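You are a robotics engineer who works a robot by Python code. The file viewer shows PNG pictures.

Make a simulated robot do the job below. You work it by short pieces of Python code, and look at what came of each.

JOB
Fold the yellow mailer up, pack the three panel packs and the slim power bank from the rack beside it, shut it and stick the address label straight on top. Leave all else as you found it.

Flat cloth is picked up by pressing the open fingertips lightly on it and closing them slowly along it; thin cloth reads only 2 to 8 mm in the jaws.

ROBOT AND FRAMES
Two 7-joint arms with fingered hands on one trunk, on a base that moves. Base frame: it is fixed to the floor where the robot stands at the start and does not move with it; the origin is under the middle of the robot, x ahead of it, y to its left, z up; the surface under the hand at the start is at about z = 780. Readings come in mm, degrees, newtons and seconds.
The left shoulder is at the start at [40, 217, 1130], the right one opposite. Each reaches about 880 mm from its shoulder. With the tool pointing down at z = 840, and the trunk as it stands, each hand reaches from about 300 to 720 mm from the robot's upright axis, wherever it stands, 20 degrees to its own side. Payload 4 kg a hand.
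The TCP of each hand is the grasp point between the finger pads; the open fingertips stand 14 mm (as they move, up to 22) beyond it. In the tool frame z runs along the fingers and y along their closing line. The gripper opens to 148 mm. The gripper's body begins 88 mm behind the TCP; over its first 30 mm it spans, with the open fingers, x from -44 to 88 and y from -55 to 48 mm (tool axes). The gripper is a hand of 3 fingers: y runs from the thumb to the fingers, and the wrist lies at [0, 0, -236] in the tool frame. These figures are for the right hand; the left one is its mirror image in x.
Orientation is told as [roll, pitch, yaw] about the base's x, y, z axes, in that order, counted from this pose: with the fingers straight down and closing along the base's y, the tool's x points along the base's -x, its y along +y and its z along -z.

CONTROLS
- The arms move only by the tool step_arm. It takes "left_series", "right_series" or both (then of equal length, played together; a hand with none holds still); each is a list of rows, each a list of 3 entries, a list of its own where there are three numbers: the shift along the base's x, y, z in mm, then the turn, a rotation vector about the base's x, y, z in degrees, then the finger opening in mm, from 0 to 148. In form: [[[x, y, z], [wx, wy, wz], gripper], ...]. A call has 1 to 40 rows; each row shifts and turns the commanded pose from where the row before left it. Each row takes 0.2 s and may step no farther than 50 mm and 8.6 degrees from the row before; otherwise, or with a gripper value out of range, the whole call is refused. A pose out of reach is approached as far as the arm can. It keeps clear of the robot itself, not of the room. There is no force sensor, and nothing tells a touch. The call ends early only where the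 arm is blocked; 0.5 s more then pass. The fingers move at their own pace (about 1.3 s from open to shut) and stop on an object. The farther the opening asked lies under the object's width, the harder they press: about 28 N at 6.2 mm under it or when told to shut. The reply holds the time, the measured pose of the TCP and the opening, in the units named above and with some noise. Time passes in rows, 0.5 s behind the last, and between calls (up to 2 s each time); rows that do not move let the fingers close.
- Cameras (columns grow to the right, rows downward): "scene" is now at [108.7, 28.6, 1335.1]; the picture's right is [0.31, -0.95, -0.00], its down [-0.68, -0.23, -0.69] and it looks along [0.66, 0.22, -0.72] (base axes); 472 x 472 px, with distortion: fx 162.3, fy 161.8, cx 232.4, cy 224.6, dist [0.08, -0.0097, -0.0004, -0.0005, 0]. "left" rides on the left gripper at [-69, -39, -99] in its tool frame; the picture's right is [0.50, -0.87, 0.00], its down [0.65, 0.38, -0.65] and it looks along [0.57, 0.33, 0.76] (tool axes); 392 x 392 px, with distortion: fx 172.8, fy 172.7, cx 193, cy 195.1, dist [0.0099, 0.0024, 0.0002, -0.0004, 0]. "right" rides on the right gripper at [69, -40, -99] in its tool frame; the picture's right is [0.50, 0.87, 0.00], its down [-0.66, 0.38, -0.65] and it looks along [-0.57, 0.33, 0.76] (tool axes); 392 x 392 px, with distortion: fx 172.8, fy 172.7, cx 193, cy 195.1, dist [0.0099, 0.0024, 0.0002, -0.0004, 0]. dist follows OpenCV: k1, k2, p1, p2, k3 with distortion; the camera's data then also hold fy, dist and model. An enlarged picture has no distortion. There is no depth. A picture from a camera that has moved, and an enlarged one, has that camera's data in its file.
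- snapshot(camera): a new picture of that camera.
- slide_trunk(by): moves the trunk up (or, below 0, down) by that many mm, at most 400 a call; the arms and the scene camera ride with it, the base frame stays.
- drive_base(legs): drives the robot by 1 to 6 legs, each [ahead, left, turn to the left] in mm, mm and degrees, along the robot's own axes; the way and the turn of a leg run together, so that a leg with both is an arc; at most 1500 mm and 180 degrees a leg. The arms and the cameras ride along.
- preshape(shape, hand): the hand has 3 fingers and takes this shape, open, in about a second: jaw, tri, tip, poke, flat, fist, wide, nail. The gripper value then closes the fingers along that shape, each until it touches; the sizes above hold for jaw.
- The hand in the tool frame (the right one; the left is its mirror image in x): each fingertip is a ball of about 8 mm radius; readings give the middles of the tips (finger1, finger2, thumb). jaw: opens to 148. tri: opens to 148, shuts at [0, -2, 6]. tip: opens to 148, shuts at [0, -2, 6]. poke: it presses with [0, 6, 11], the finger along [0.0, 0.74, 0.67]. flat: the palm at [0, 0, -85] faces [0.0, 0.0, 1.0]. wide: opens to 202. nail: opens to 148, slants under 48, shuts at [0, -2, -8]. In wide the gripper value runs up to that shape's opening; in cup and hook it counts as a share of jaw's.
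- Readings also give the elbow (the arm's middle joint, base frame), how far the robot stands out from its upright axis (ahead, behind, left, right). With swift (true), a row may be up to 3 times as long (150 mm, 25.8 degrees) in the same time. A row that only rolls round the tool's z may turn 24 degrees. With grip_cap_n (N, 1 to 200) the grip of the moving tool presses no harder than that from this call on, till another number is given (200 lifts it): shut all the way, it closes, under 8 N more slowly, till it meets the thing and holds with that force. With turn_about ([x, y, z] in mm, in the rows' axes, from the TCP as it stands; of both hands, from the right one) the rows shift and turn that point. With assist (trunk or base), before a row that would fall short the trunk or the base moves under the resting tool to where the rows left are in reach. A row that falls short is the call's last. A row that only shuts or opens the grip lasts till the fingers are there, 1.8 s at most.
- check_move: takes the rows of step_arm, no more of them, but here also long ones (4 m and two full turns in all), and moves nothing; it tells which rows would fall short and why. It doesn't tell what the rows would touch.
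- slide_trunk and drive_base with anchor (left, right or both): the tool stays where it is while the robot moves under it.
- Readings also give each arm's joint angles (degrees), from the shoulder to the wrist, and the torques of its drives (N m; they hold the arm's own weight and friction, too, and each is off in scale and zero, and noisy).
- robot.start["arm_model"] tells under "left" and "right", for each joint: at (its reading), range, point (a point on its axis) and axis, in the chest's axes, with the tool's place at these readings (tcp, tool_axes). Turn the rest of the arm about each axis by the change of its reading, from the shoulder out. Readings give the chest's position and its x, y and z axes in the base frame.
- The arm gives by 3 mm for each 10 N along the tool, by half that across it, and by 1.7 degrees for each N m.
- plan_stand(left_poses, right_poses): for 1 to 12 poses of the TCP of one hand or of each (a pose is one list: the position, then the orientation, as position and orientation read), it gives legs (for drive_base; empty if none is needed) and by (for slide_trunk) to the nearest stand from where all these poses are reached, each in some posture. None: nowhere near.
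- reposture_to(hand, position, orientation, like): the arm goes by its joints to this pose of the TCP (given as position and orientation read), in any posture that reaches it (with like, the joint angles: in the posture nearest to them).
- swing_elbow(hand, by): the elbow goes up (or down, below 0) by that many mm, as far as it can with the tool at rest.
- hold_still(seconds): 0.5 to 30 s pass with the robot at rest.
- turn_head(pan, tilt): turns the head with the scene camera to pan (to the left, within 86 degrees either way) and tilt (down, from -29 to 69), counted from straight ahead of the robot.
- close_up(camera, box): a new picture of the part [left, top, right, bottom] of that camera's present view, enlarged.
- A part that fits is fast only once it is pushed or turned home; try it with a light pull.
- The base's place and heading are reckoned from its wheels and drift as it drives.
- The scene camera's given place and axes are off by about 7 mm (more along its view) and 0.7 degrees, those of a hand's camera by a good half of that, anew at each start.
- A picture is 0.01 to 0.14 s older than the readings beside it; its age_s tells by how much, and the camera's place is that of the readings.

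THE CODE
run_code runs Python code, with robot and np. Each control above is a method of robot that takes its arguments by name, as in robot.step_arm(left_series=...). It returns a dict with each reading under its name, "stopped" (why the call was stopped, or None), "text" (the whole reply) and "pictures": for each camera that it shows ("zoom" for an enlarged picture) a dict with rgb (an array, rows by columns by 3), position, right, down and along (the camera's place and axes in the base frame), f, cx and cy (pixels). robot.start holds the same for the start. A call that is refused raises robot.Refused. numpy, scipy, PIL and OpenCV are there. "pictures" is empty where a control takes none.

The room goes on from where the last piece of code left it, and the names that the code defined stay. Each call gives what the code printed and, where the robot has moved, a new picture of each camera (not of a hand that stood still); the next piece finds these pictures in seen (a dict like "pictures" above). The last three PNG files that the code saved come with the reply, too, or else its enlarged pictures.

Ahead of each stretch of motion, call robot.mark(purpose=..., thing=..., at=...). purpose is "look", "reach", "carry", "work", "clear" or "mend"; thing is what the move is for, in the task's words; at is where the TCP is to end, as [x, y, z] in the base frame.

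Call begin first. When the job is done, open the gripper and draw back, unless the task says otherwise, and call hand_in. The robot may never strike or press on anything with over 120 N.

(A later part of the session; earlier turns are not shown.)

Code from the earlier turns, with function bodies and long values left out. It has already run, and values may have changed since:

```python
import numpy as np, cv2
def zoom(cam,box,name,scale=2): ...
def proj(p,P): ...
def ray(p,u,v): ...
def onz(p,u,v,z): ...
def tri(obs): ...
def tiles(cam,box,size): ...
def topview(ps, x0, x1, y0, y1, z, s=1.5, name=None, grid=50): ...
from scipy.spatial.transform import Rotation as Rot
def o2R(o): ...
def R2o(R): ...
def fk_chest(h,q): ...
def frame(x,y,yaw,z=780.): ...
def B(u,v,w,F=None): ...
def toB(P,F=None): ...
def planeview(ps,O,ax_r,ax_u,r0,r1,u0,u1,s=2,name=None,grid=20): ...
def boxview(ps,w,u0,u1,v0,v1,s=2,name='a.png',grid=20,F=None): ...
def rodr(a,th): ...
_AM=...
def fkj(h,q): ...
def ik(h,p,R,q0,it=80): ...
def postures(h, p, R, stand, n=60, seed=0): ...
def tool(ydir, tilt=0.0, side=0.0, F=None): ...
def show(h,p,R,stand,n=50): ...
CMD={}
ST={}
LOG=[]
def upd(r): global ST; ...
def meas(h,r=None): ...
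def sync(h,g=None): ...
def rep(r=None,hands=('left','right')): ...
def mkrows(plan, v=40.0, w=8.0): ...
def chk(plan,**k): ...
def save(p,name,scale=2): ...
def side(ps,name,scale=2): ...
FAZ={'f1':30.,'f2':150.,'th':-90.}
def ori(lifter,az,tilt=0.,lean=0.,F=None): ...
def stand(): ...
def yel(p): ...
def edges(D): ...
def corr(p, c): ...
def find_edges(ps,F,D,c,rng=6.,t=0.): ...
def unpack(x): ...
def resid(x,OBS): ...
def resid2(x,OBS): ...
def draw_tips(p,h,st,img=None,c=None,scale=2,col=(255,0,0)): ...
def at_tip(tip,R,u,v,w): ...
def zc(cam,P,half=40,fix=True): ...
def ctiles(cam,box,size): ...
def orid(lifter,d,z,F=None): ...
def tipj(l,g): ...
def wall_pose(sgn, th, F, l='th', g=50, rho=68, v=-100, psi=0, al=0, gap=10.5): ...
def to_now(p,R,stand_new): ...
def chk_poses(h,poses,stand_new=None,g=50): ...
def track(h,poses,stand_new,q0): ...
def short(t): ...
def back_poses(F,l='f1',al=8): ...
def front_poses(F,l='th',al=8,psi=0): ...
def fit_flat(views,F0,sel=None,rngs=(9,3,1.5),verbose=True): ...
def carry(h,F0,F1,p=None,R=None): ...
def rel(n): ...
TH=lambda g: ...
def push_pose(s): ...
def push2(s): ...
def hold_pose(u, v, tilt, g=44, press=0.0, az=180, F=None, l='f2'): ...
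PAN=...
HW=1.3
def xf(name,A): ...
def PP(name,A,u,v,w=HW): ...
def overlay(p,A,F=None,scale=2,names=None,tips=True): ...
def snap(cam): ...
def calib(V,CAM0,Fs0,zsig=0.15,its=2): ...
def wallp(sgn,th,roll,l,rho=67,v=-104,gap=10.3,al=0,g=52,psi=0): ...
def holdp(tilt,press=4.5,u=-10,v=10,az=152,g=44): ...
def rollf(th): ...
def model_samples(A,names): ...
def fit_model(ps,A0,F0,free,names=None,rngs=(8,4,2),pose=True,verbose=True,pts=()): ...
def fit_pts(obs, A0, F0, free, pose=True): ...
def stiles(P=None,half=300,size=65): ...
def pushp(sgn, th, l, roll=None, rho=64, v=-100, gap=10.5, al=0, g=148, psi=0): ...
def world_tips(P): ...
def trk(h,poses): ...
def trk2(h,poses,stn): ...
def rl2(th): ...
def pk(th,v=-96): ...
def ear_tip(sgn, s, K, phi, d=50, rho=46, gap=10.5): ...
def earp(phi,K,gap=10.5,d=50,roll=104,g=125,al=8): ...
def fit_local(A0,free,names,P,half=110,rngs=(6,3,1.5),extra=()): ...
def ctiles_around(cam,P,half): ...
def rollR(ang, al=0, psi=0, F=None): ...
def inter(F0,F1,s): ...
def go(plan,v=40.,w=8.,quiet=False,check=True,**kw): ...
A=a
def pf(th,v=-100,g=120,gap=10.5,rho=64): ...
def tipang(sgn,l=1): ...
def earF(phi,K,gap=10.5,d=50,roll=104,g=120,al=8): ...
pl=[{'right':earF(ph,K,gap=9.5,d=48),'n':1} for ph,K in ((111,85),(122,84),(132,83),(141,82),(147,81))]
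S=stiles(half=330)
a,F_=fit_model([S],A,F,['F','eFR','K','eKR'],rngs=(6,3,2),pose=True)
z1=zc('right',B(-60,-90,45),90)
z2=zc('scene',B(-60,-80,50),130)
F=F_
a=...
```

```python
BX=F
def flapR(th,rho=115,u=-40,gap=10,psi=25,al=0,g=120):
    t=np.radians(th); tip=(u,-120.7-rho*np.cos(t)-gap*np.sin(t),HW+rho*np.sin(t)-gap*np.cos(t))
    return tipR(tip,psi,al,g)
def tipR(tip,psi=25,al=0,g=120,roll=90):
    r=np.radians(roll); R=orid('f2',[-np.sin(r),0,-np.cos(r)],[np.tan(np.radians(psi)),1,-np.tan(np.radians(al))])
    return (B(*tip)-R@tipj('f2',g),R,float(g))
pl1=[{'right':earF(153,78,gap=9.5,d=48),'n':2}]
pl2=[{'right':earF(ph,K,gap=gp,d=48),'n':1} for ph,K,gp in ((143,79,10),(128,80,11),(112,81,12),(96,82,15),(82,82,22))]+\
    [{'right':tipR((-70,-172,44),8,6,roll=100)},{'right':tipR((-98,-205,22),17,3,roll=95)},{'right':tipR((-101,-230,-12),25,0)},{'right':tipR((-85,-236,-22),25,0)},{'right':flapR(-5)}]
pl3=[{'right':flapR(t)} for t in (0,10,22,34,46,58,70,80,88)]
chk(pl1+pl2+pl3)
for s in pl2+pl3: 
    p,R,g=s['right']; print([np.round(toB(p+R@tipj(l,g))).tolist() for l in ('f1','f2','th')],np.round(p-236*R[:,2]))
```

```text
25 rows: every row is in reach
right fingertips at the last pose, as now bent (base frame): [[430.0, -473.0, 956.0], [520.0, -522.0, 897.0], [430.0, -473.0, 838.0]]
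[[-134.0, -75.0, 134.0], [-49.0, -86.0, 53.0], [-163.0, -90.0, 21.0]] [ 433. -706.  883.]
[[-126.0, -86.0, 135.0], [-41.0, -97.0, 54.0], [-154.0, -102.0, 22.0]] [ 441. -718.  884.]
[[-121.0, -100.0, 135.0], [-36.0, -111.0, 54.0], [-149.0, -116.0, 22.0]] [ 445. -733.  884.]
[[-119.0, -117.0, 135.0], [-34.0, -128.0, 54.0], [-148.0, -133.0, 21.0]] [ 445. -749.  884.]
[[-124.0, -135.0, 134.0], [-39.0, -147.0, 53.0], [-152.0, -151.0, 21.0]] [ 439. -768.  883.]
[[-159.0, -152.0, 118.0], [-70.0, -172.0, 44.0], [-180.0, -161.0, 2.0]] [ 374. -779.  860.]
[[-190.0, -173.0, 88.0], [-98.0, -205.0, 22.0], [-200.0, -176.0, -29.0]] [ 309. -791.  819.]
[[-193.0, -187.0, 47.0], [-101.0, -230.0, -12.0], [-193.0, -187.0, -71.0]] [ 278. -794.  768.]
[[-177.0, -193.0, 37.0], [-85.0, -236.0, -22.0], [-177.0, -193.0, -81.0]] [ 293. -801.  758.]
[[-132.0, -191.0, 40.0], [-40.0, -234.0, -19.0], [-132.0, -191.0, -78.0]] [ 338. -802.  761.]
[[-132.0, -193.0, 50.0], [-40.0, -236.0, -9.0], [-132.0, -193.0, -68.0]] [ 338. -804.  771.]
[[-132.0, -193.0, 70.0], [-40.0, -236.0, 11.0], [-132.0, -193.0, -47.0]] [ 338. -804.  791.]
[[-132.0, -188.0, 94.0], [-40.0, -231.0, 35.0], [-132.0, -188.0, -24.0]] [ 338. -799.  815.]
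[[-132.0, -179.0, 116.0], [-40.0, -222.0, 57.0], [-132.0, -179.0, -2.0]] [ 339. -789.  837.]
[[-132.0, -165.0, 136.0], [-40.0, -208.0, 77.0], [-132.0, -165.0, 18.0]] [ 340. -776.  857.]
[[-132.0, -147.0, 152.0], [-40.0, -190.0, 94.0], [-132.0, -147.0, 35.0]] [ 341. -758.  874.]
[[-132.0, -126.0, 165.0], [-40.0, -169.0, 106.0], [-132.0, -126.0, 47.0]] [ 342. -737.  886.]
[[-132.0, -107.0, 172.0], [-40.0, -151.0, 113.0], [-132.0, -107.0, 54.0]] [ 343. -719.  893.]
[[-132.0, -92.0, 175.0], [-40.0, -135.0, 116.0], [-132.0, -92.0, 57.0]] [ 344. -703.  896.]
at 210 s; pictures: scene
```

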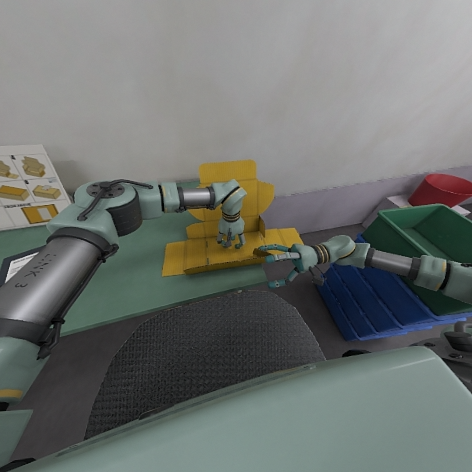

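```python
robot.mark(purpose='work',thing='front right ear of the mailer',at=pl1[-1]['right'][0].tolist())
go(pl1,quiet=True); upd(robot.hold_still(seconds=5))
robot.mark(purpose='reach',thing='right side flap of the mailer',at=pl2[-1]['right'][0].tolist())
r=go(pl2,v=30)
S=stiles(half=330)
A.update(eFR=86,F=80,eKR=90.3,K=65.4)
a,F_=fit_model([S],A,F,['F','eFR','K','eKR'],rngs=(6,3,2),pose=True)
z1=zc('right',B(-60,-170,20),130); z2=zc('scene',B(-20,-130,40),140)
side([overlay(z1,a,F_),overlay(z2,a,F_)],'v4.png',1)
```

```text
t 219.7 stopped: None | base [103.5, -272.4, -0.3] chest z 1131.0
  left box [24.5 11.5 17.3] err [ 0.8 -0.7 10.3] rot err [-0.4 -0.4 -0.1] gap 31.0 jaw q [  87.   -4. -105.   74. -115.   89.  154.]
     tips(box) [[8.2, -5.7, 11.0], [46.6, 6.0, 11.9], [18.2, 32.8, 10.8]]
  right box [-106.7 -208.5  -17.3] err [-2.5  2.6  1.4] rot err [-0.1  0.   0.1] gap 120.4 jaw q [ -1.  69. -49.  87. -10.  71.  43.]
     tips(box) [[-135.9, -188.4, 41.1], [-41.9, -231.8, -17.3], [-134.8, -189.0, -76.3]]
fit {'F': 78.5, 'eFR': 86.0, 'K': 65.4, 'eKR': 90.5} [ 568.3 -391.   780. ] -3.6 n {'base': 32, 'F': 1, 'K': 3, 'tuck': 16, 'eFL': 1, 'eKL': 10, 'dL': 9, 'iL': 24, 'eKR': 6, 'dR': 17, 'oR': 10, 'iR': 24} med 0.24
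at 220 s; pictures: scene, right, v4.png
```

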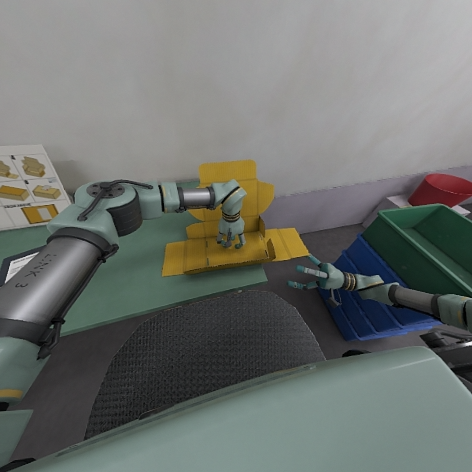

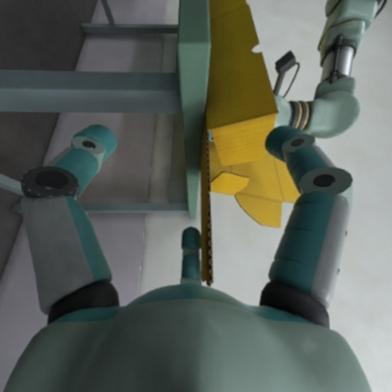

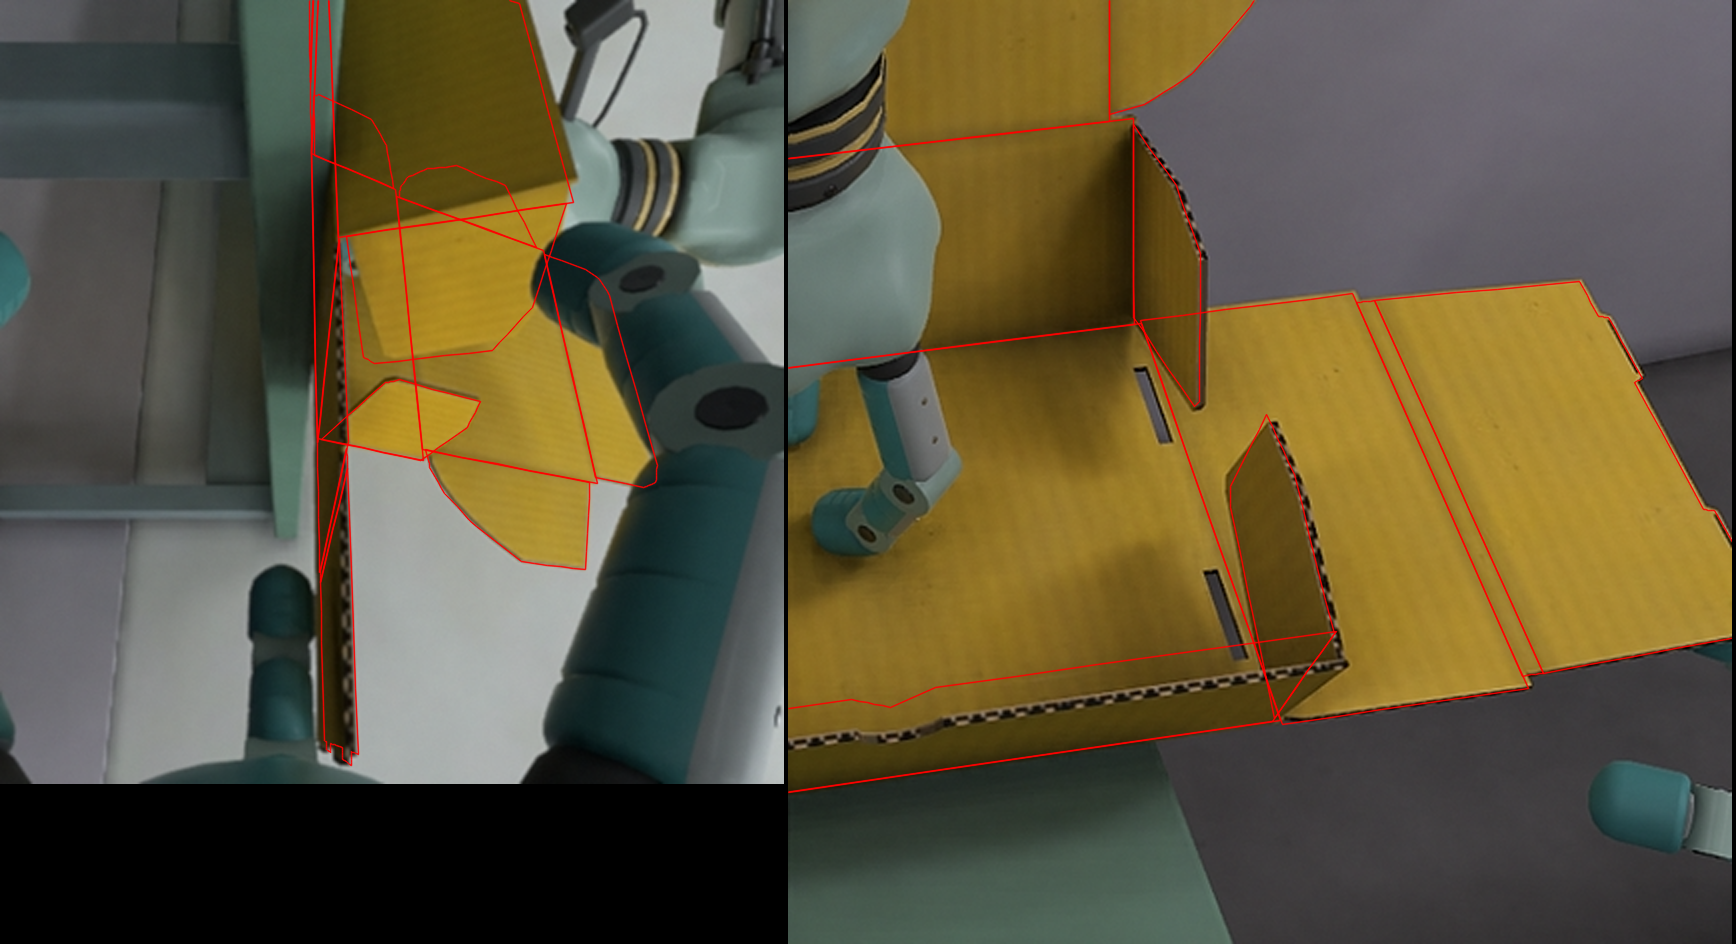

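```python
A['F']=72
pl3=[{'right':flapR(t),'n':n} for t,n in ((0,1),(8,1),(18,1),(30,1),(42,1),(54,1),(66,1),(76,1),(84,1))]
robot.mark(purpose='work',thing='right side wall of the mailer',at=pl3[-1]['right'][0].tolist())
r=go(pl3)
S=stiles(half=330)
A.update(oR=85)
a,F_=fit_model([S],A,F,['F','K','oR','iR'],rngs=(6,3,2),pose=True)
z1=zc('right',B(-40,-120,70),130); z2=zc('scene',B(-20,-120,60),140)
side([overlay(z1,a,F_),overlay(z2,a,F_)],'v5.png',1)
```

```text
t 222.2 stopped: None | base [103.5, -272.4, -0.3] chest z 1131.0
  left box [24.5 11.6 17.5] err [ 0.8 -0.6 10.5] rot err [-0.5 -0.4 -0.1] gap 29.6 jaw q [  87.   -4. -105.   74. -115.   89.  154.]
     tips(box) [[8.2, -5.6, 11.2], [46.6, 6.1, 12.1], [18.2, 32.9, 11.0]]
  right box [-106.  -117.5  116.1] err [-1.8  1.9  1.5] rot err [ 0.   0.2 -0.1] gap 120.4 jaw q [ -2.  81. -42. 122.  14.  39.  45.]
     tips(box) [[-134.9, -97.4, 174.6], [-41.8, -140.9, 116.7], [-134.2, -97.8, 57.2]]
fit {'F': 72.0, 'K': 65.5, 'oR': 82.1, 'iR': 6.2} [ 568.4 -390.9  780. ] -3.6 n {'base': 25, 'F': 4, 'K': 3, 'tuck': 16, 'eKL': 10, 'dL': 9, 'iL': 24, 'eFR': 5, 'eKR': 8, 'dR': 16, 'oR': 1, 'iR': 16} med 0.24
at 222 s; pictures: scene, right, v5.png
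```

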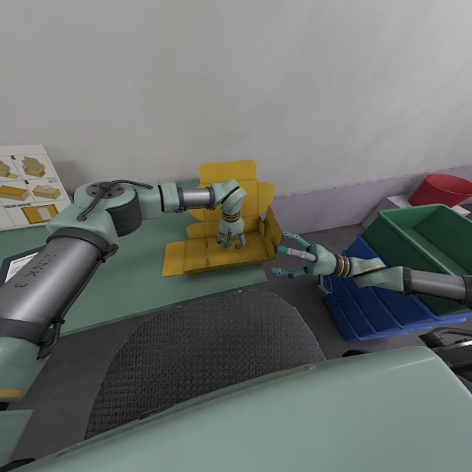

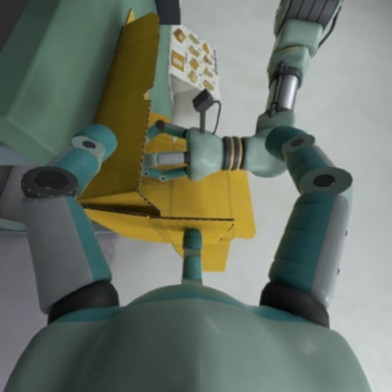

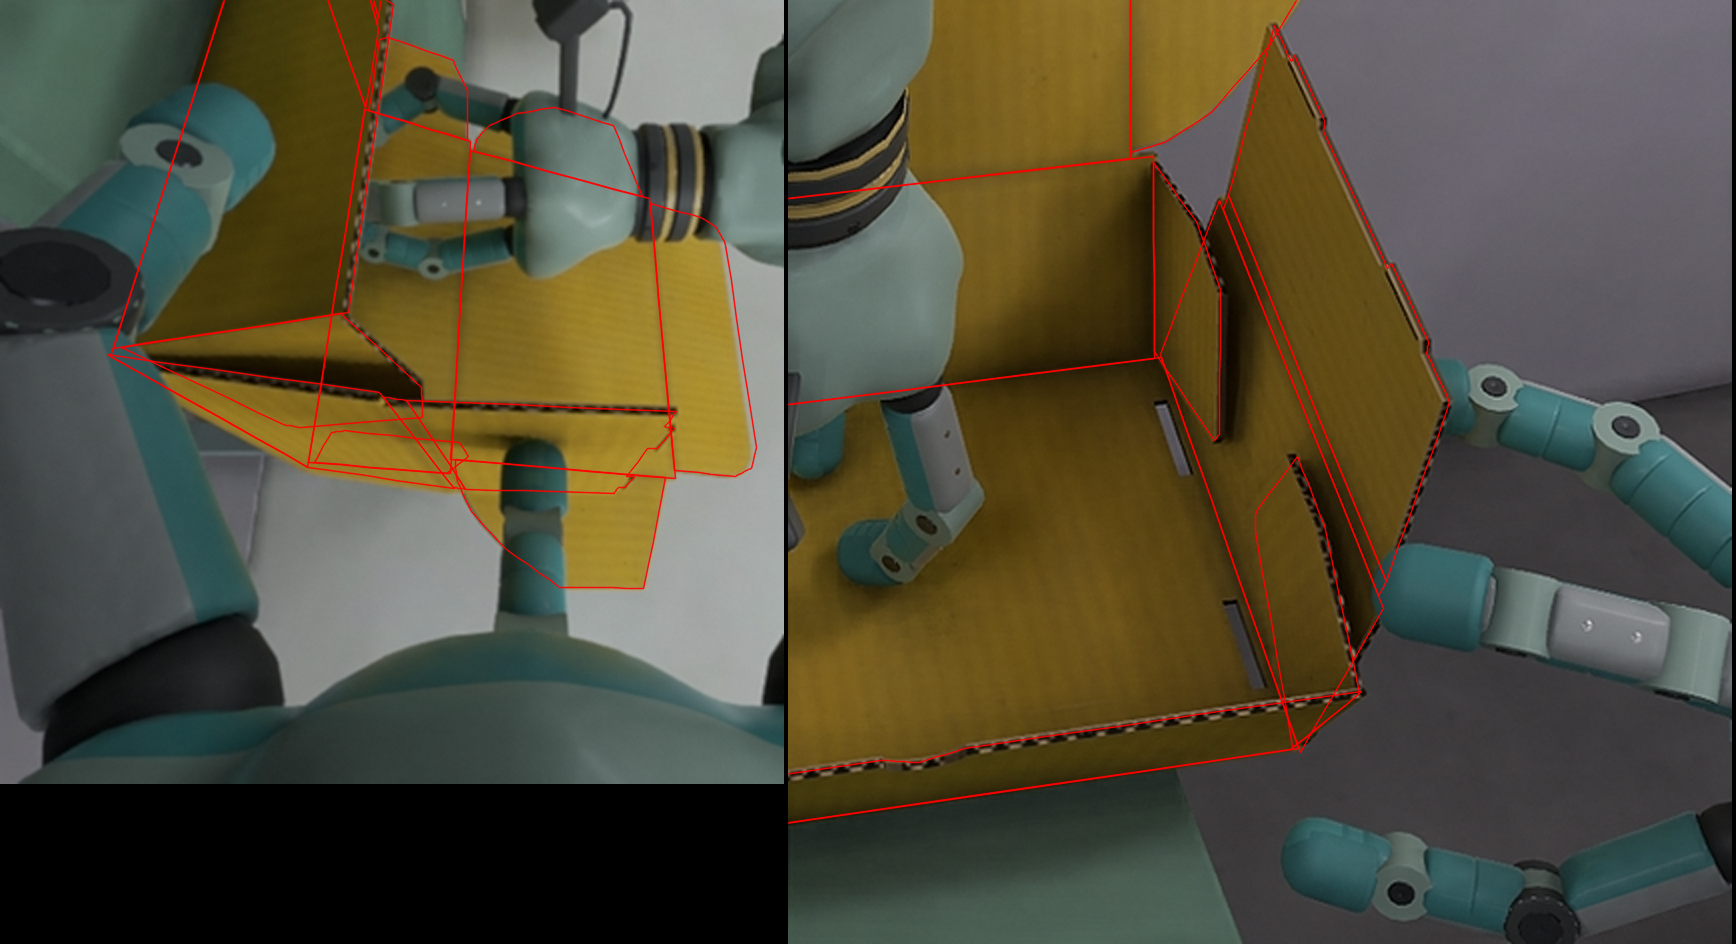

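```python
pl=[{'right':flapR(t),'n':1} for t in (90,95)]
robot.mark(purpose='work',thing='right side wall of the mailer',at=pl[-1]['right'][0].tolist())
go(pl,quiet=True); r=upd(robot.hold_still(seconds=7))
S=stiles(half=330)
A.update(oR=91,iR=7)
a,F_=fit_model([S],A,F,['F','K','oR','iR'],rngs=(6,3,2),pose=True)
pL=snap('left'); pR=snap('right'); ST_f=ST
side([pL,pR],'v6.png',2.5)
```

```text
fit {'F': 71.9, 'K': 65.5, 'oR': 87.3, 'iR': 7.0} [ 568.4 -390.9  780. ] -3.6 n {'base': 28, 'F': 5, 'K': 3, 'tuck': 16, 'eKL': 10, 'dL': 9, 'iL': 24, 'dR': 15, 'oR': 2} med 0.24
at 230 s; pictures: scene, right, v6.png
```

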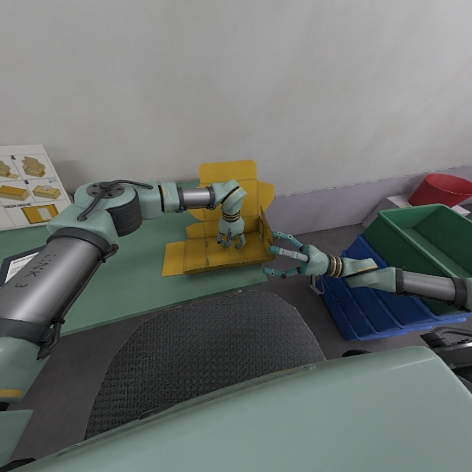

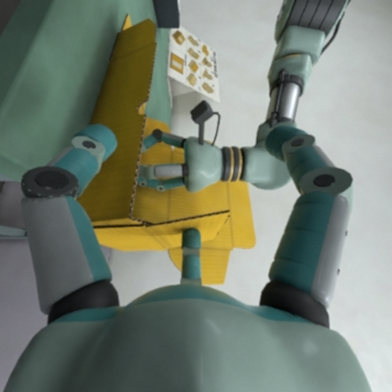

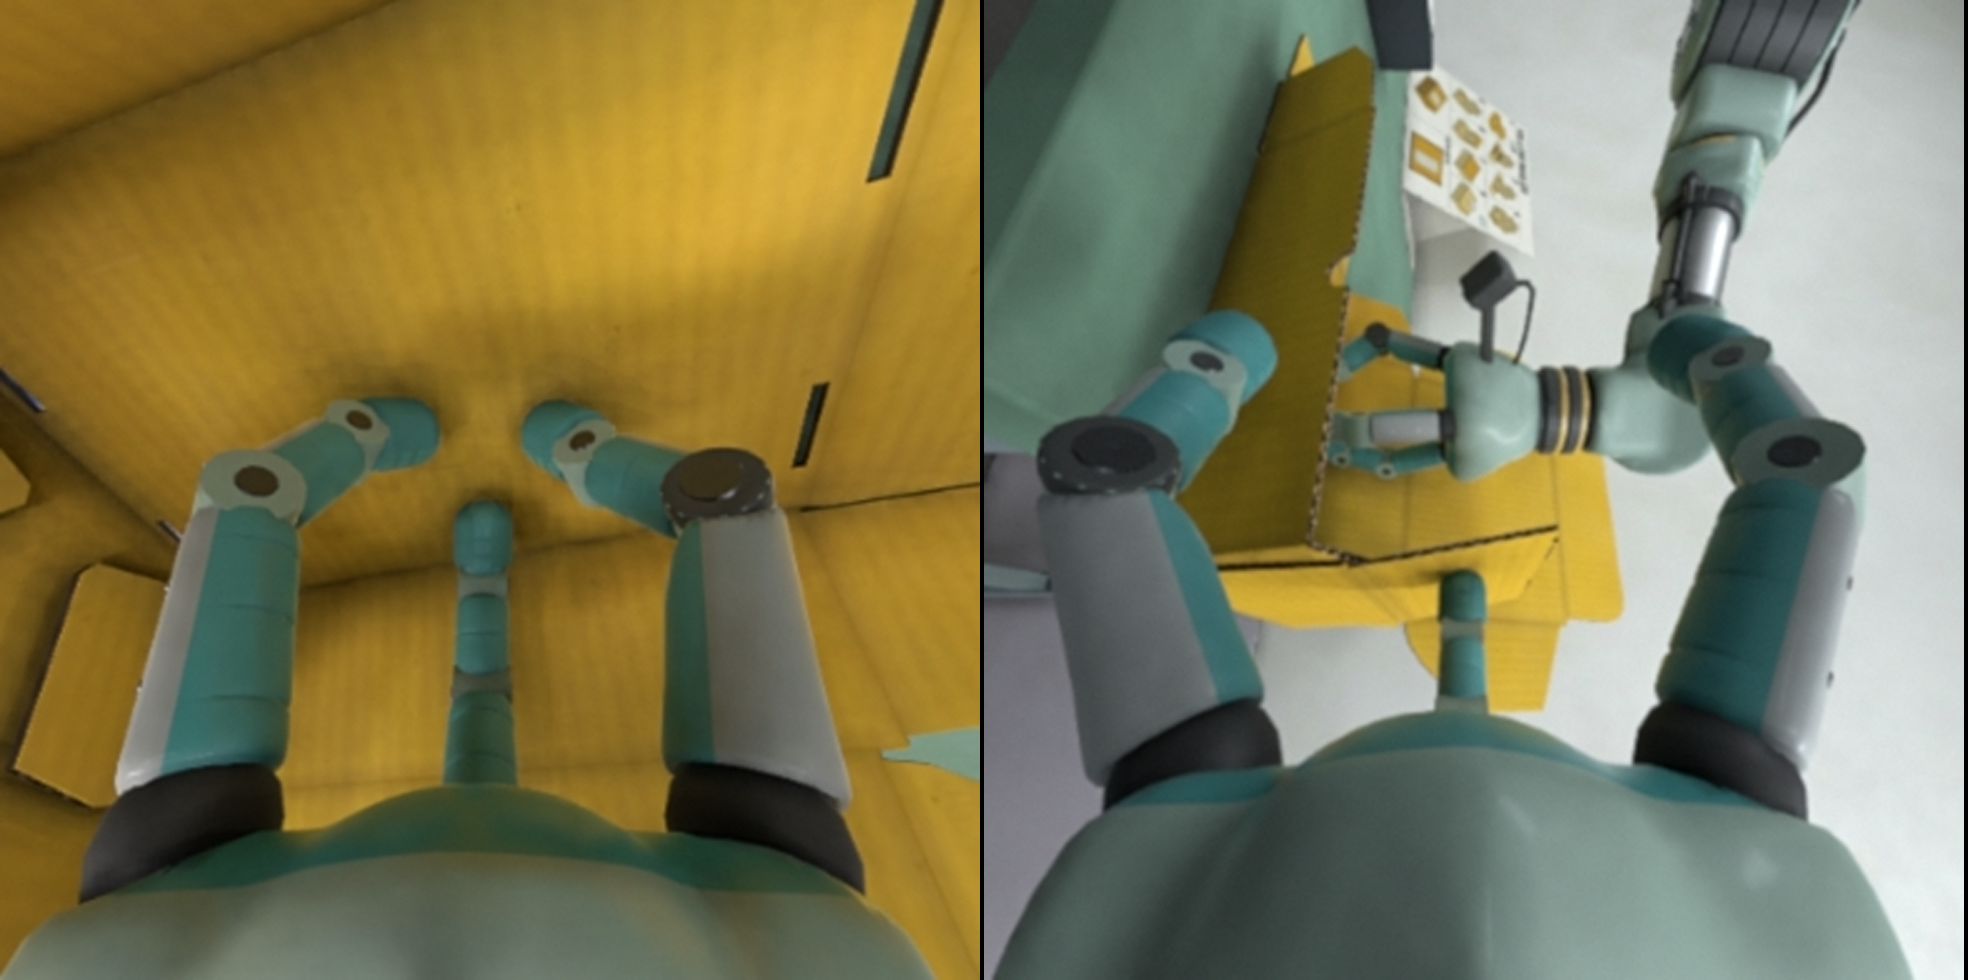

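```python
print(FAZ)
def jt(p,h,l,px,py,off=8.5):
    P,R=meas(h,ST_f); a=np.radians(FAZ[l]); er=np.array([np.cos(a),np.sin(a),0]); n=np.cross([0,0,1],er)
    o=R.T@(p['position']-P); d=R.T@ray(p,px/2.5,py/2.5); sg=np.sign(o@n); t=(sg*off-o@n)/(d@n); X=o+t*d
    return round(X@er,1),round(X[2],1)
print('L g30',jt(pL,'left','f2',256,481),jt(pL,'left','f2',359,420,7.5),jt(pL,'left','th',708,482),jt(pL,'left','th',582,440,7.5), 'knuckle',jt(pL,'left','f2',180,830,0))
print('R g120',jt(pR,'right','th',1112-984,452),jt(pR,'right','th',1206-984,361,7.5),jt(pR,'right','f1',1794-984,452),jt(pR,'right','f1',1728-984,355,7.5),'knuckle',jt(pR,'right','f1',1720-984,770,0))
print(ST['left_fingertips'],ST['right_fingertips'])
print([k for k in ST.keys()])
```

```text
{'f1': 30.0, 'f2': 150.0, 'th': -90.0}
L g30 (np.float64(50.6), np.float64(-36.6)) (np.float64(37.7), np.float64(-3.0)) (np.float64(55.6), np.float64(-39.4)) (np.float64(36.3), np.float64(-10.8)) knuckle (np.float64(38.3), np.float64(-86.3))
R g120 (np.float64(70.3), np.float64(-48.6)) (np.float64(71.0), np.float64(-12.5)) (np.float64(70.7), np.float64(-47.9)) (np.float64(75.4), np.float64(-12.5)) knuckle (np.float64(40.8), np.float64(-88.0))
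[[-19.7, 12.1, 6.6], [20.7, 11.4, 5.5], [-0.5, -22.2, 6.3]] [[59.5, 33.1, 5.9], [-58.8, 34.3, 6.6], [-0.3, -68.0, 6.0]]
['stopped', 'text', 'time_s', 'left_position', 'left_orientation', 'left_finger_gap', 'left_shape', 'left_fingertips', 'left_joint angles', 'left_joint torques', 'left_elbow', 'right_position', 'right_orientation', 'right_finger_gap', 'right_shape', 'right_fingertips', 'right_joint angles', 'right_joint torques', 'right_elbow', 'trunk travel left (down, up)', 'robot x, y, heading', 'stands out', 'chest position', 'chest axes', 'head pan, tilt', 'pictures']
at 230 s; pictures: none, as the robot has not moved
```

```python
GT=[0,30,120,148,202]
FJ=np.array([[[45,-37],[25,-7],[8,6]],[[52,-39],[37,-8],[23,6]],[[70.5,-48],[73,-12.5],[68,6]],[[75,-52],[83,-14],[82,6]],[[80,-60],[101,-31],[109,-12]]],float)
def hsph(h,g):
    out=[]; J=[np.array([36.,-88])]+[np.array([np.interp(g,GT,FJ[:,j,k]) for k in (0,1)]) for j in range(3)]
    for l in ('f1','f2','th'):
        a=np.radians(FAZ[l]); e=np.array([np.cos(a),np.sin(a),0])
        for j,(nm,r0,r1,n) in enumerate((('p',11,10.5,6),('m',10.5,9,5),('d',9,8.3,3))):
            for s in np.arange(n)/n:
                q=J[j]*(1-s)+J[j+1]*s; out.append((l+'.'+nm,e*q[0]+[0,0,q[1]],r0*(1-s)+r1*s))
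        out.append((l+'.tip',e*J[3][0]+[0,0,J[3][1]],8.))
        out.append(('palm',e*28+[0,0,-106],21.)); out.append(('palm',e*18+[0,0,-125],24.))
    out.append(('palm',np.array([0,0,-112.]),28.))
    for z,r in ((-145,32),(-170,32),(-200,36),(-236,42)): out.append(('wrist',np.array([0,0,z*1.]),r))
    sx=1 if h=='right' else -1
    out.append(('cam',np.array([73*sx,-42,-110.]),22.)); out.append(('cam',np.array([50*sx,-29,-118.]),12.))
    return [o[0] for o in out],np.array([o[1] for o in out]),np.array([o[2] for o in out])
def polydist(P2,poly):
    poly=np.array(poly,float); d=np.full(len(P2),1e9); ins=np.zeros(len(P2),bool)
    for i in range(len(poly)):
        a,b=poly[i],poly[(i+1)%len(poly)]; e=b-a; t=np.clip((P2-a)@e/(e@e),0,1); d=np.minimum(d,np.linalg.norm(P2-a-t[:,None]*e,axis=1))
        if a[1]!=b[1]: ins^=((a[1]>P2[:,1])!=(b[1]>P2[:,1]))&(P2[:,0]<a[0]+(P2[:,1]-a[1])*e[0]/e[1])
    return np.where(ins,0,d)
def clear(h,pose,A_,F_=None,lim=8,skip=()):
    F_=F_ or BX; p,R,g=pose; nm,C,r=hsph(h,g); W=p+C@R.T; Q=(W-F_['o'])@F_['R']; res={}
    for n in PAN:
        if n in skip: continue
        Rn,t=xf(n,A_); L=(Q-t)@Rn; d=np.hypot(polydist(L[:,:2],PAN[n][3]),L[:,2]-HW)-1.3-r
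        for k,x in zip(nm,d):
            if x<lim: res[(k,n)]=min(x,res.get((k,n),99))
    dx=np.maximum(np.maximum(420-W[:,0],W[:,0]-1100),0); dy=np.maximum(np.maximum(-468-W[:,1],W[:,1]-900),0); dz=np.maximum(np.maximum(W[:,2]-780,755-W[:,2]),0)
    d=np.sqrt(dx**2+dy**2+dz**2)-r
    for k,x in zip(nm,d):
        if x<lim: res[(k,'table')]=min(x,res.get((k,'table'),99))
    return ' '.join(f'{k[0]}/{k[1]}:{v:.0f}' for k,v in sorted(res.items(),key=lambda kv:kv[1])[:7])
def hh(pl,pr):
    _,C,r=hsph('left',pl[2]); _,D,s=hsph('right',pr[2]); return (np.linalg.norm((pl[0]+C@pl[1].T)[:,None]-(pr[0]+D@pr[1].T)[None],axis=2)-r[:,None]-s[None]).min()
A.update(F=72,K=65.5,oR=90,iR=7,eFR=90,eKR=91)
print(clear('right',CMD['right'],A)); print(clear('left',CMD['left'],A))
img=[]
for cam,P,hf in (('scene',B(-20,-90,100),230),):
    z=zc(cam,P,hf); im=overlay(z,A,F)
    for h in ('left','right'):
        nm,C,r=hsph(h,CMD[h][2]); p,R=meas(h); uv,zz=proj(z,p+C@R.T)
        for q,d,rr in zip(uv,zz,r): cv2.circle(im,(int(q[0]*2),int(q[1]*2)),int(2*rr*z['f']/d),(0,0,255),1)
    img.append(im)
side(img,'v7.png',1.3)
```

```text
f2.tip/iR:-5 f2.d/iR:0
f1.tip/base:-9 f2.tip/base:-9 th.tip/base:-9 f1.tip/table:-7 f2.tip/table:-7 th.tip/table:-7 f1.d/base:-5
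at 230 s; pictures: v7.png
```

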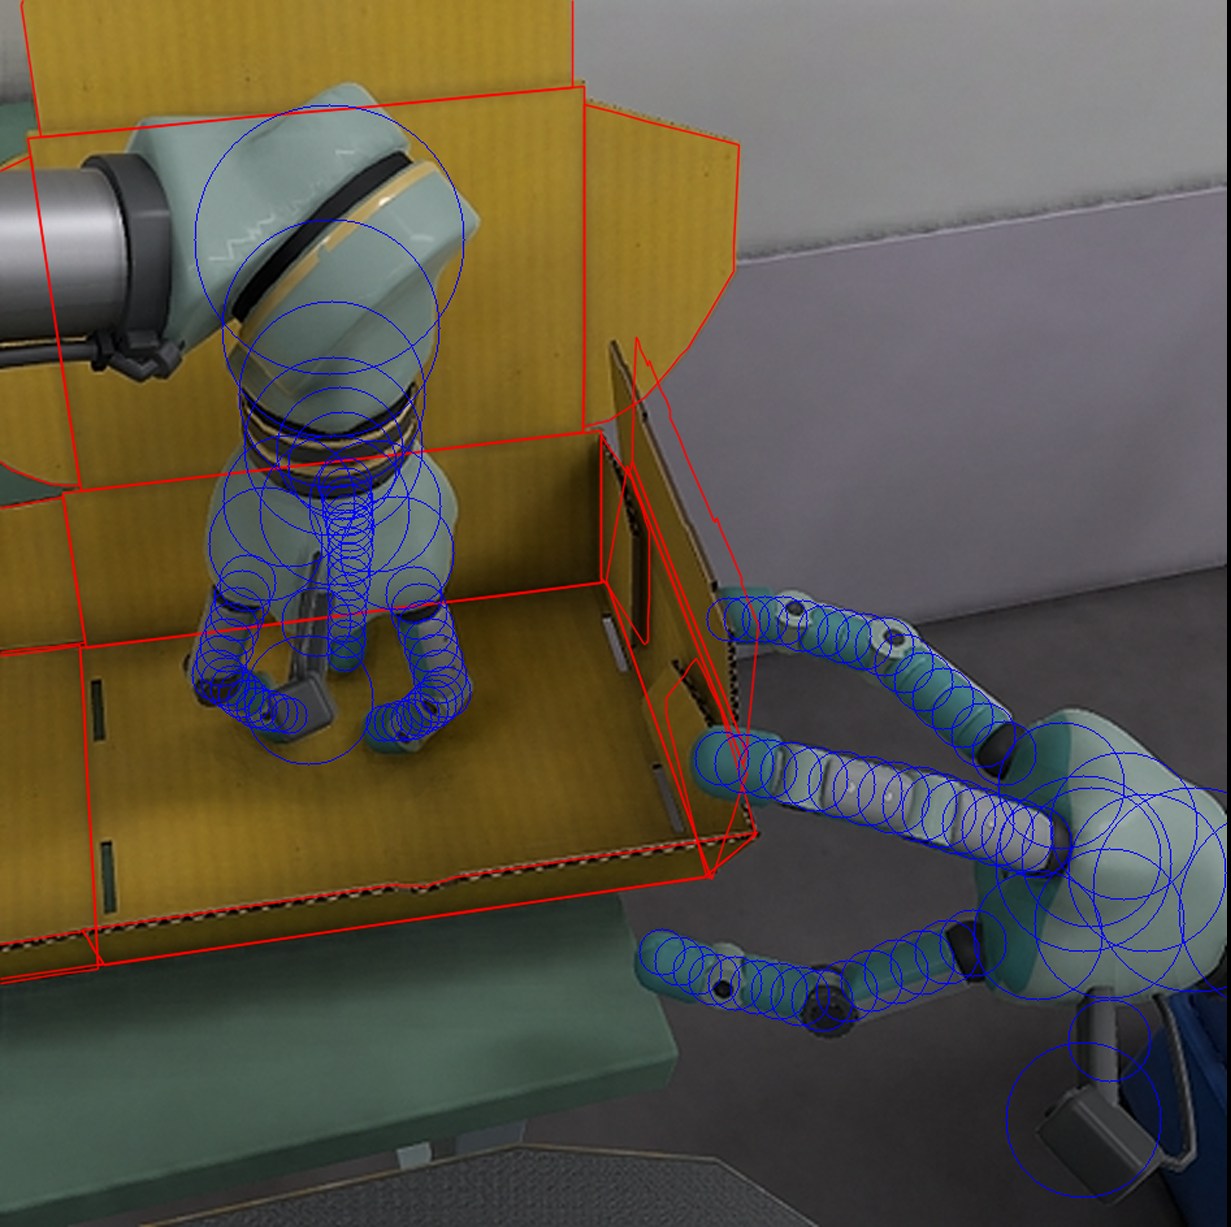

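```python
def Lori(yaw,al):
    y,a=np.radians([yaw,al]); z=np.array([np.sin(y)*np.cos(a),-np.cos(y)*np.cos(a),-np.sin(a)])
    return orid('f2',[-np.sin(y)*np.sin(a),np.cos(y)*np.sin(a),-np.cos(a)],z)
def lp(tip,yaw=22,al=12,g=60,l='f1'):
    R=Lori(yaw,al); return (B(*tip)-R@tipj(l,g),R,float(g))
def tcp(P,R,g): return (B(*P),R,float(g))
def slerp(R0,R1,s): return Rot.from_rotvec(s*Rot.from_matrix(R1@R0.T).as_rotvec()).as_matrix()@R0
def holdR(u,v,press,g=44,az=210):
    R=ori('f2',az); return (B(u,v,11.5+6-press),R,float(g))
RL0=CMD['left'][1]; RL1=Lori(22,12); RR0=CMD['right'][1]; RR1=ori('f2',210)
rel=[{'right':flapR(82,u=-46),'n':1},{'right':flapR(68,u=-62),'n':1},{'right':flapR(60,u=-96,rho=122),'n':2}]
sw=[{'left':tcp((22,16,60),RL0,40),'right':tcp((-160,-150,135),slerp(RR0,RR1,0.1),100)},
    {'left':tcp((18,55,112),slerp(RL0,RL1,0.2),60),'right':tcp((-140,-125,160),slerp(RR0,RR1,0.3),70)},
    {'left':tcp((25,140,122),slerp(RL0,RL1,0.5),60),'right':tcp((-90,-75,160),slerp(RR0,RR1,0.6),44)},
    {'left':tcp((50,210,95),slerp(RL0,RL1,0.8),60),'right':tcp((-30,-22,120),slerp(RR0,RR1,0.9),44)},
    {'left':lp((112,212,48)),'right':holdR(-5,-5,-30)},
    {'left':lp((112,185,44)),'right':holdR(-5,-5,-2)},
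    {'left':lp(ear_tip(1,1,65.5,0,gap=14)),'right':holdR(-5,-5,9),'n':2}]
def review(plan,A_,lim=10,every=1,v=40,w=8,F_=None):
    rows,poses=mkrows(plan,v,w)
    for h in poses:
        tr=track(h,[p[:2] for p in poses[h]],stand(),ST[h+'_joint angles']); print(h,len(tr),'rows')
        for i,(P,(ok,q,e)) in enumerate(zip(poses[h],tr)):
            c=clear(h,P,A_,F_,lim)
            if i%every==0 or c or not ok or i==len(tr)-1: print('  ',i,np.round(toB(P[0])).astype(int).tolist(),'' if ok else 'NO',np.round(q).astype(int).tolist(),c)
    if len(poses)==2: print('hand-hand',[int(hh(a,b)) for a,b in zip(poses['left'],poses['right'])])
    print(short(robot.check_move(**{h+'_series':rows[h][:40] for h in rows})['text']))
A2=dict(A,oR=34,iR=0,eFR=85,eKR=90)
review(rel+sw,A2,every=3)
```

```text
left 23 rows
   0 [24, 12, 7]  [85, -4, -105, 72, -115, 88, 153] f1.tip/base:-9 f2.tip/base:-9 th.tip/base:-9 f1.tip/table:-7 f2.tip/table:-7 th.tip/table:-7 f1.d/base:-5
   1 [24, 12, 7]  [85, -4, -105, 72, -115, 88, 153] f1.tip/base:-9 f2.tip/base:-9 th.tip/base:-9 f1.tip/table:-7 f2.tip/table:-7 th.tip/table:-7 f1.d/base:-5
   2 [24, 12, 7]  [85, -4, -105, 72, -115, 88, 153] f1.tip/base:-9 f2.tip/base:-9 th.tip/base:-9 f1.tip/table:-7 f2.tip/table:-7 th.tip/table:-7 f1.d/base:-5
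   3 [24, 12, 7]  [85, -4, -105, 72, -115, 88, 153] f1.tip/base:-9 f2.tip/base:-9 th.tip/base:-9 f1.tip/table:-7 f2.tip/table:-7 th.tip/table:-7 f1.d/base:-5
   6 [21, 29, 77]  [91, 3, -99, 81, -112, 91, 156] 
   9 [20, 76, 114]  [86, 21, -88, 94, -108, 83, 165] 
   12 [25, 140, 122]  [74, 37, -77, 100, -100, 72, 168] 
   15 [44, 192, 102]  [58, 46, -65, 97, -85, 59, 161] 
   18 [71, 204, 77]  [43, 44, -54, 89, -70, 49, 154] 
   20 [81, 174, 64]  [39, 39, -52, 88, -68, 43, 155] f1.tip/eKL:5 f1.d/eKL:6
   21 [79, 166, 61]  [39, 38, -52, 88, -68, 42, 155] f1.tip/eKL:5 f1.d/eKL:5 f1.m/eKL:10
   22 [77, 158, 57]  [39, 37, -53, 89, -69, 40, 156] f1.tip/eKL:5 f1.d/eKL:5 f1.m/eKL:6
right 23 rows
   0 [-110, -123, 114]  [-3, 81, -43, 121, 13, 40, 45] 
   3 [-160, -167, 102]  [-15, 89, -45, 119, 16, 58, 26] 
   6 [-153, -142, 143]  [-14, 102, -36, 131, 19, 39, 37] 
   9 [-128, -113, 160]  [-28, 118, -10, 135, 17, 23, 56] 
   12 [-90, -75, 160]  [-35, 145, 4, 132, 19, 17, 67] 
   13 [-75, -62, 150] NO [-39, 145, 13, 129, -18, 16, 107] 
   14 [-60, -49, 140] NO [-46, 145, 28, 126, -63, 28, 146] 
   15 [-45, -35, 130]  [-55, 145, 42, 121, -81, 45, 154] 
   16 [-30, -22, 120] NO [-64, 145, 55, 116, -93, 64, 153] 
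   17 [-22, -16, 96] NO [-64, 145, 54, 114, -95, 63, 153] 
   18 [-13, -11, 72] NO [-64, 145, 52, 111, -98, 63, 154] 
   19 [-5, -5, 48] NO [-64, 145, 51, 109, -100, 64, 154] 
   20 [-5, -5, 20] NO [-64, 145, 48, 109, -101, 59, 158] f1.tip/base:3 f2.tip/base:3 th.tip/base:3 f1.tip/table:6 f2.tip/table:6 th.tip/table:6 f1.d/base:7
   21 [-5, -5, 14] NO [-64, 145, 47, 109, -101, 58, 158] f1.tip/base:-3 f2.tip/base:-3 th.tip/base:-3 f1.tip/table:0 f2.tip/table:0 th.tip/table:0 f1.d/base:2
   22 [-5, -5, 8] NO [-64, 145, 47, 109, -102, 57, 159] f1.tip/base:-8 f2.tip/base:-8 th.tip/base:-8 f1.tip/table:-6 f2.tip/table:-6 th.tip/table:-6 f1.d/base:-4
hand-hand [118, 147, 160, 175, 163, 152, 149, 149, 151, 160, 164, 168, 173, 176, 177, 177, 179, 169, 160, 151, 120, 111, 103]
every row is in reach
at 230 s; pictures: scene
```

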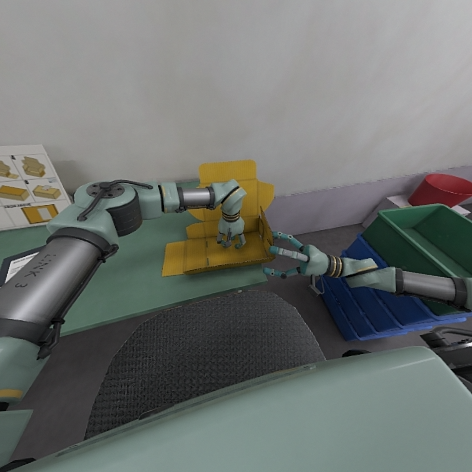

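```python
print(ST['trunk travel left (down, up)'], ST['right_elbow'], ST['left_elbow'])
print(_AM['right']['lo'],_AM['right']['hi'])
p,R,g=holdR(-5,-5,9)
show('right',p,R,stand(),80)
for r_ in LOG[-40:]:
    pass
print([ (r_['time_s'],np.round(r_['right_joint angles']).astype(int).tolist(),np.round(r_['right_orientation']).tolist(),np.round(r_['right_position']).tolist()) for r_ in LOG if 'right_position' in r_][:14])
```

```text
[-302.0, 204.0] [164.2, -850.8, 1038.8] [511.0, -119.8, 1104.6]
[ -66.  -23. -147.    2. -164. -164. -172.] [170. 147. 147. 144. 164. 164. 172.]
right [ 563. -396.  788.] 23
    [ 111.   12. -145.  104.  117.  -44.   -1.] [ 380. -274.  107.]
    [ 105.   18. -135.  104.  112.  -57.    6.] [ 381. -311.   74.]
    [  54.   24.  -59.  104.  116. -142.   35.] [ 323. -343. -187.]
    [  48.   20.  -49.  104.  126. -162.   46.] [ 309. -320. -219.]
    [  69.   29.  -82.  104. -145.  113.  129.] [ 349. -369. -111.]
    [  59.   27.  -67.  104. -162.  131.  115.] [ 333. -356. -160.]
    [  59.   27.  -67.  104. -162.  131.  115.] [ 333. -356. -160.]
    [  59.   27.  -67.  104. -162.  131.  115.] [ 333. -356. -160.]
[(8.2, [80, 21, -112, 128, -164, 102, 144], [-10.0, -17.0, 25.0], [550.0, -168.0, 853.0]), (18.8, [80, 21, -112, 128, -164, 102, 144], [-10.0, -17.0, 25.0], [550.0, -171.0, 854.0]), (19.7, [80, 21, -112, 128, -164, 102, 144], [-10.0, -17.0, 25.0], [550.0, -170.0, 854.0]), (21.6, [73, 21, -110, 115, -156, 91, 137], [-6.0, -10.0, 23.0], [560.0, -168.0, 790.0]), (22.6, [72, 21, -110, 114, -156, 91, 137], [-6.0, -10.0, 23.0], [562.0, -167.0, 786.0]), (24.2, [73, 21, -110, 112, -154, 90, 135], [-6.0, -10.0, 23.0], [574.0, -170.0, 786.0]), (25.4, [73, 21, -109, 110, -154, 89, 134], [-6.0, -10.0, 23.0], [579.0, -170.0, 786.0]), (27.3, [74, 21, -109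, 111, -153, 90, 134], [-6.0, -10.0, 23.0], [582.0, -169.0, 794.0]), (29.3, [74, 13, -103, 68, -122, 82, 93], [0.0, 0.0, 25.0], [708.0, -194.0, 782.0]), (33.1, [71, 56, -106, 109, -133, 76, 111], [0.0, 0.0, 10.0], [537.0, -412.0, 780.0]), (38.6, [69, 28, -87, 58, -109, 68, 95], [17.0, -10.0, -5.0], [781.0, -312.0, 804.0]), (42.1, [62, 56, -88, 94, -119, 59, 120], [17.0, -10.0, -16.0], [639.0, -414.0, 793.0]), (45.6, [56, 70, -85, 90, -105, 53, 103], [17.0, -10.0, -20.0], [574.0, -540.0, 787.0]), (46.9, [67, 75, -84, 95, -105, 67, 100], [17.0, -10.0, -20.0], [585.0, -555.0, 883.0])]
at 230 s; pictures: none, as the robot has not moved
```

```python
def Rori(yaw,al,roll=0):
    # right hand pointing +v (yaw toward +u), pitched down by al; f2 toward +u, raised by roll
    y,a,r=np.radians([yaw,al,roll]); z=np.array([np.sin(y)*np.cos(a),np.cos(y)*np.cos(a),-np.sin(a)])
    s=np.array([np.cos(y),-np.sin(y),0]); up=np.cross(s,z)
    return orid('f2',-(s*np.cos(r)+up*np.sin(r)),z)
print(np.abs(Rori(25,0)-RR0).max(), np.abs(Rori(0,90,30)-RR1).max())
RR1=Rori(0,90,15)
def holdR(u,v,press,g=44): return (B(u,v,17.5-press),RR1,float(g))
sw=[{'left':tcp((22,16,60),RL0,40),'right':tcp((-140,-165,140),Rori(12,5),80)},
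    {'left':tcp((18,55,112),slerp(RL0,RL1,0.2),60),'right':tcp((-90,-150,150),Rori(0,18,3),44)},
    {'left':tcp((25,140,122),slerp(RL0,RL1,0.5),60),'right':tcp((-40,-95,135),Rori(-3,45,8),44)},
    {'left':tcp((50,210,95),slerp(RL0,RL1,0.8),60),'right':tcp((-12,-35,100),Rori(0,72,13),44)},
    {'left':lp((112,212,48)),'right':holdR(-5,-5,-30)},
    {'left':lp((112,185,44)),'right':holdR(-5,-5,-2)},
    {'left':lp(ear_tip(1,1,65.5,0,gap=14)),'right':holdR(-5,-5,9),'n':2}]
def ik(h,p,R,q0,it=80,ns=0.):
    m=_AM[h]; q=np.array(q0,float); mid=np.array([60,45,-75,80,-60,70,90.])
    for k in range(it):
        pp,RR,pts,ax=fkj(h,q)
        e=np.r_[(p-pp)/250,Rot.from_matrix(R@RR.T).as_rotvec()]
        if np.linalg.norm(e)<2e-3 and k>3: return q,True
        J=np.vstack([np.cross(ax,pp-pts).T/250,ax.T])
        dq=np.degrees(J.T@np.linalg.solve(J@J.T+0.003*np.eye(6),e)); s=np.abs(dq).max()
        if s>20: dq*=20/s
        if k<3:
            n=np.linalg.svd(J)[2][-1]; x=(q-(m['lo']+m['hi'])/2)/((m['hi']-m['lo'])/2); dq+=n*np.clip(-(n@(x**3))*12,-3,3)
        q=np.clip(q+dq,m['lo']+2,m['hi']-2)
    return q,False
review(rel+sw,A2,every=2,lim=6)
```

```text
1.1102230246251565e-16 3.7470027081099033e-16
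left 23 rows
   0 [24, 12, 7]  [85, -4, -105, 72, -116, 89, 152] f1.tip/base:-9 f2.tip/base:-9 th.tip/base:-9 f1.tip/table:-7 f2.tip/table:-7 th.tip/table:-7 f1.d/base:-5
   1 [24, 12, 7]  [85, -4, -104, 72, -117, 90, 152] f1.tip/base:-9 f2.tip/base:-9 th.tip/base:-9 f1.tip/table:-7 f2.tip/table:-7 th.tip/table:-7 f1.d/base:-5
   2 [24, 12, 7]  [84, -4, -103, 72, -118, 91, 152] f1.tip/base:-9 f2.tip/base:-9 th.tip/base:-9 f1.tip/table:-7 f2.tip/table:-7 th.tip/table:-7 f1.d/base:-5
   3 [24, 12, 7]  [84, -4, -103, 72, -119, 91, 152] f1.tip/base:-9 f2.tip/base:-9 th.tip/base:-9 f1.tip/table:-7 f2.tip/table:-7 th.tip/table:-7 f1.d/base:-5
   4 [23, 14, 34]  [87, -3, -102, 74, -118, 93, 152] 
   6 [21, 29, 77]  [89, 3, -97, 81, -115, 94, 155] 
   8 [18, 55, 112]  [87, 14, -89, 90, -113, 90, 162] 
   10 [22, 98, 117]  [80, 26, -80, 96, -110, 84, 165] 
   12 [25, 140, 122]  [71, 36, -71, 100, -104, 76, 167] 
   14 [38, 175, 108]  [60, 43, -64, 98, -95, 67, 164] 
   16 [50, 210, 95]  [51, 47, -58, 94, -80, 57, 157] 
   18 [71, 204, 77]  [45, 45, -58, 89, -65, 46, 152] 
   20 [81, 174, 64]  [46, 42, -63, 88, -53, 36, 148] f1.tip/eKL:5 f1.d/eKL:6
   21 [79, 166, 61]  [48, 42, -68, 88, -48, 33, 146] f1.tip/eKL:5 f1.d/eKL:5
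   22 [77, 158, 57]  [50, 42, -72, 89, -42, 30, 143] f1.tip/eKL:5 f1.d/eKL:5
right 23 rows
   0 [-110, -123, 114]  [-2, 81, -44, 121, 14, 41, 45] 
   2 [-143, -158, 103]  [-8, 87, -47, 119, 16, 54, 32] 
   4 [-150, -166, 121]  [-3, 91, -48, 118, 6, 57, 41] 
   6 [-123, -160, 143]  [6, 88, -40, 115, -20, 58, 74] 
   8 [-90, -150, 150]  [24, 78, -39, 109, -49, 69, 98] 
   10 [-65, -123, 142]  [41, 72, -47, 112, -71, 72, 117] 
   12 [-40, -95, 135]  [57, 64, -57, 113, -91, 80, 129] 
   14 [-26, -65, 118]  [68, 56, -67, 115, -107, 87, 141] 
   16 [-12, -35, 100]  [77, 45, -77, 113, -120, 96, 148] 
   18 [-7, -15, 65]  [81, 35, -87, 109, -128, 102, 151] 
   20 [-5, -5, 20]  [79, 29, -93, 105, -133, 101, 153] f1.tip/base:3 f2.tip/base:3 th.tip/base:3 f1.tip/table:6 f2.tip/table:6 th.tip/table:6
   21 [-5, -5, 14]  [79, 29, -94, 104, -133, 101, 153] f1.tip/base:-3 f2.tip/base:-3 th.tip/base:-3 f1.tip/table:0 f2.tip/table:0 th.tip/table:0 f1.d/base:2
   22 [-5, -5, 8]  [78, 29, -94, 104, -133, 100, 153] f1.tip/base:-8 f2.tip/base:-8 th.tip/base:-8 f1.tip/table:-6 f2.tip/table:-6 th.tip/table:-6 f1.d/base:-4
hand-hand [118, 147, 160, 175, 162, 151, 148, 148, 152, 158, 164, 172, 180, 184, 189, 194, 198, 190, 177, 163, 133, 124, 116]
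every row is in reach
at 230 s; pictures: scene
```

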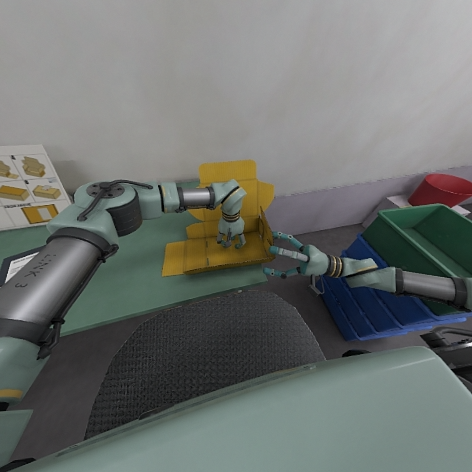

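```python
robot.mark(purpose='reach',thing='left ears of the mailer (right hand holds the base)',at=sw[-1]['left'][0].tolist())
r=go(rel+sw)
S=stiles(half=330)
A=dict(A2)
a,F_=fit_model([S],A,F,['F','K','oR','eFR','eKR'],rngs=(8,4,2),pose=True)
z1=zc('left',B(60,150,45),130); z2=zc('scene',B(0,0,60),300)
side([overlay(z1,a,F_),overlay(z2,a,F_)],'v8.png',1)
```

```text
t 236.3 stopped: None | base [103.4, -272.4, -0.3] chest z 1130.9
  left box [ 77.3 158.3  58. ] err [-0.1  0.7  0.8] rot err [-0.3 -0.   0.2] gap 60.4 jaw q [ 38.  38. -53.  91. -70.  39. 159.]
     tips(box) [[82.4, 145.9, 93.8], [108.4, 169.0, 37.9], [47.7, 144.0, 38.2]]
  right box [-5.3 -3.7 16.2] err [-0.3  1.3  7.7] rot err [0.1 0.2 0.2] gap 44.8 jaw q [  73.   30.  -84.  106. -141.  112.  147.]
     tips(box) [[-26.3, 17.9, 10.0], [23.3, 3.0, 11.1], [-13.1, -32.5, 9.7]]
fit {'F': 70.8, 'K': 65.3, 'oR': 49.8, 'eFR': 87.7, 'eKR': 90.4} [ 568.5 -391.1  780. ] -3.5 n {'base': 32, 'F': 2, 'tuck': 15, 'eFL': 2, 'eKL': 9, 'dL': 17, 'oL': 1, 'iL': 18, 'eFR': 2, 'eKR': 4, 'dR': 9, 'oR': 8, 'iR': 18} med 0.26
at 236 s; pictures: scene, right, left, v8.png
```

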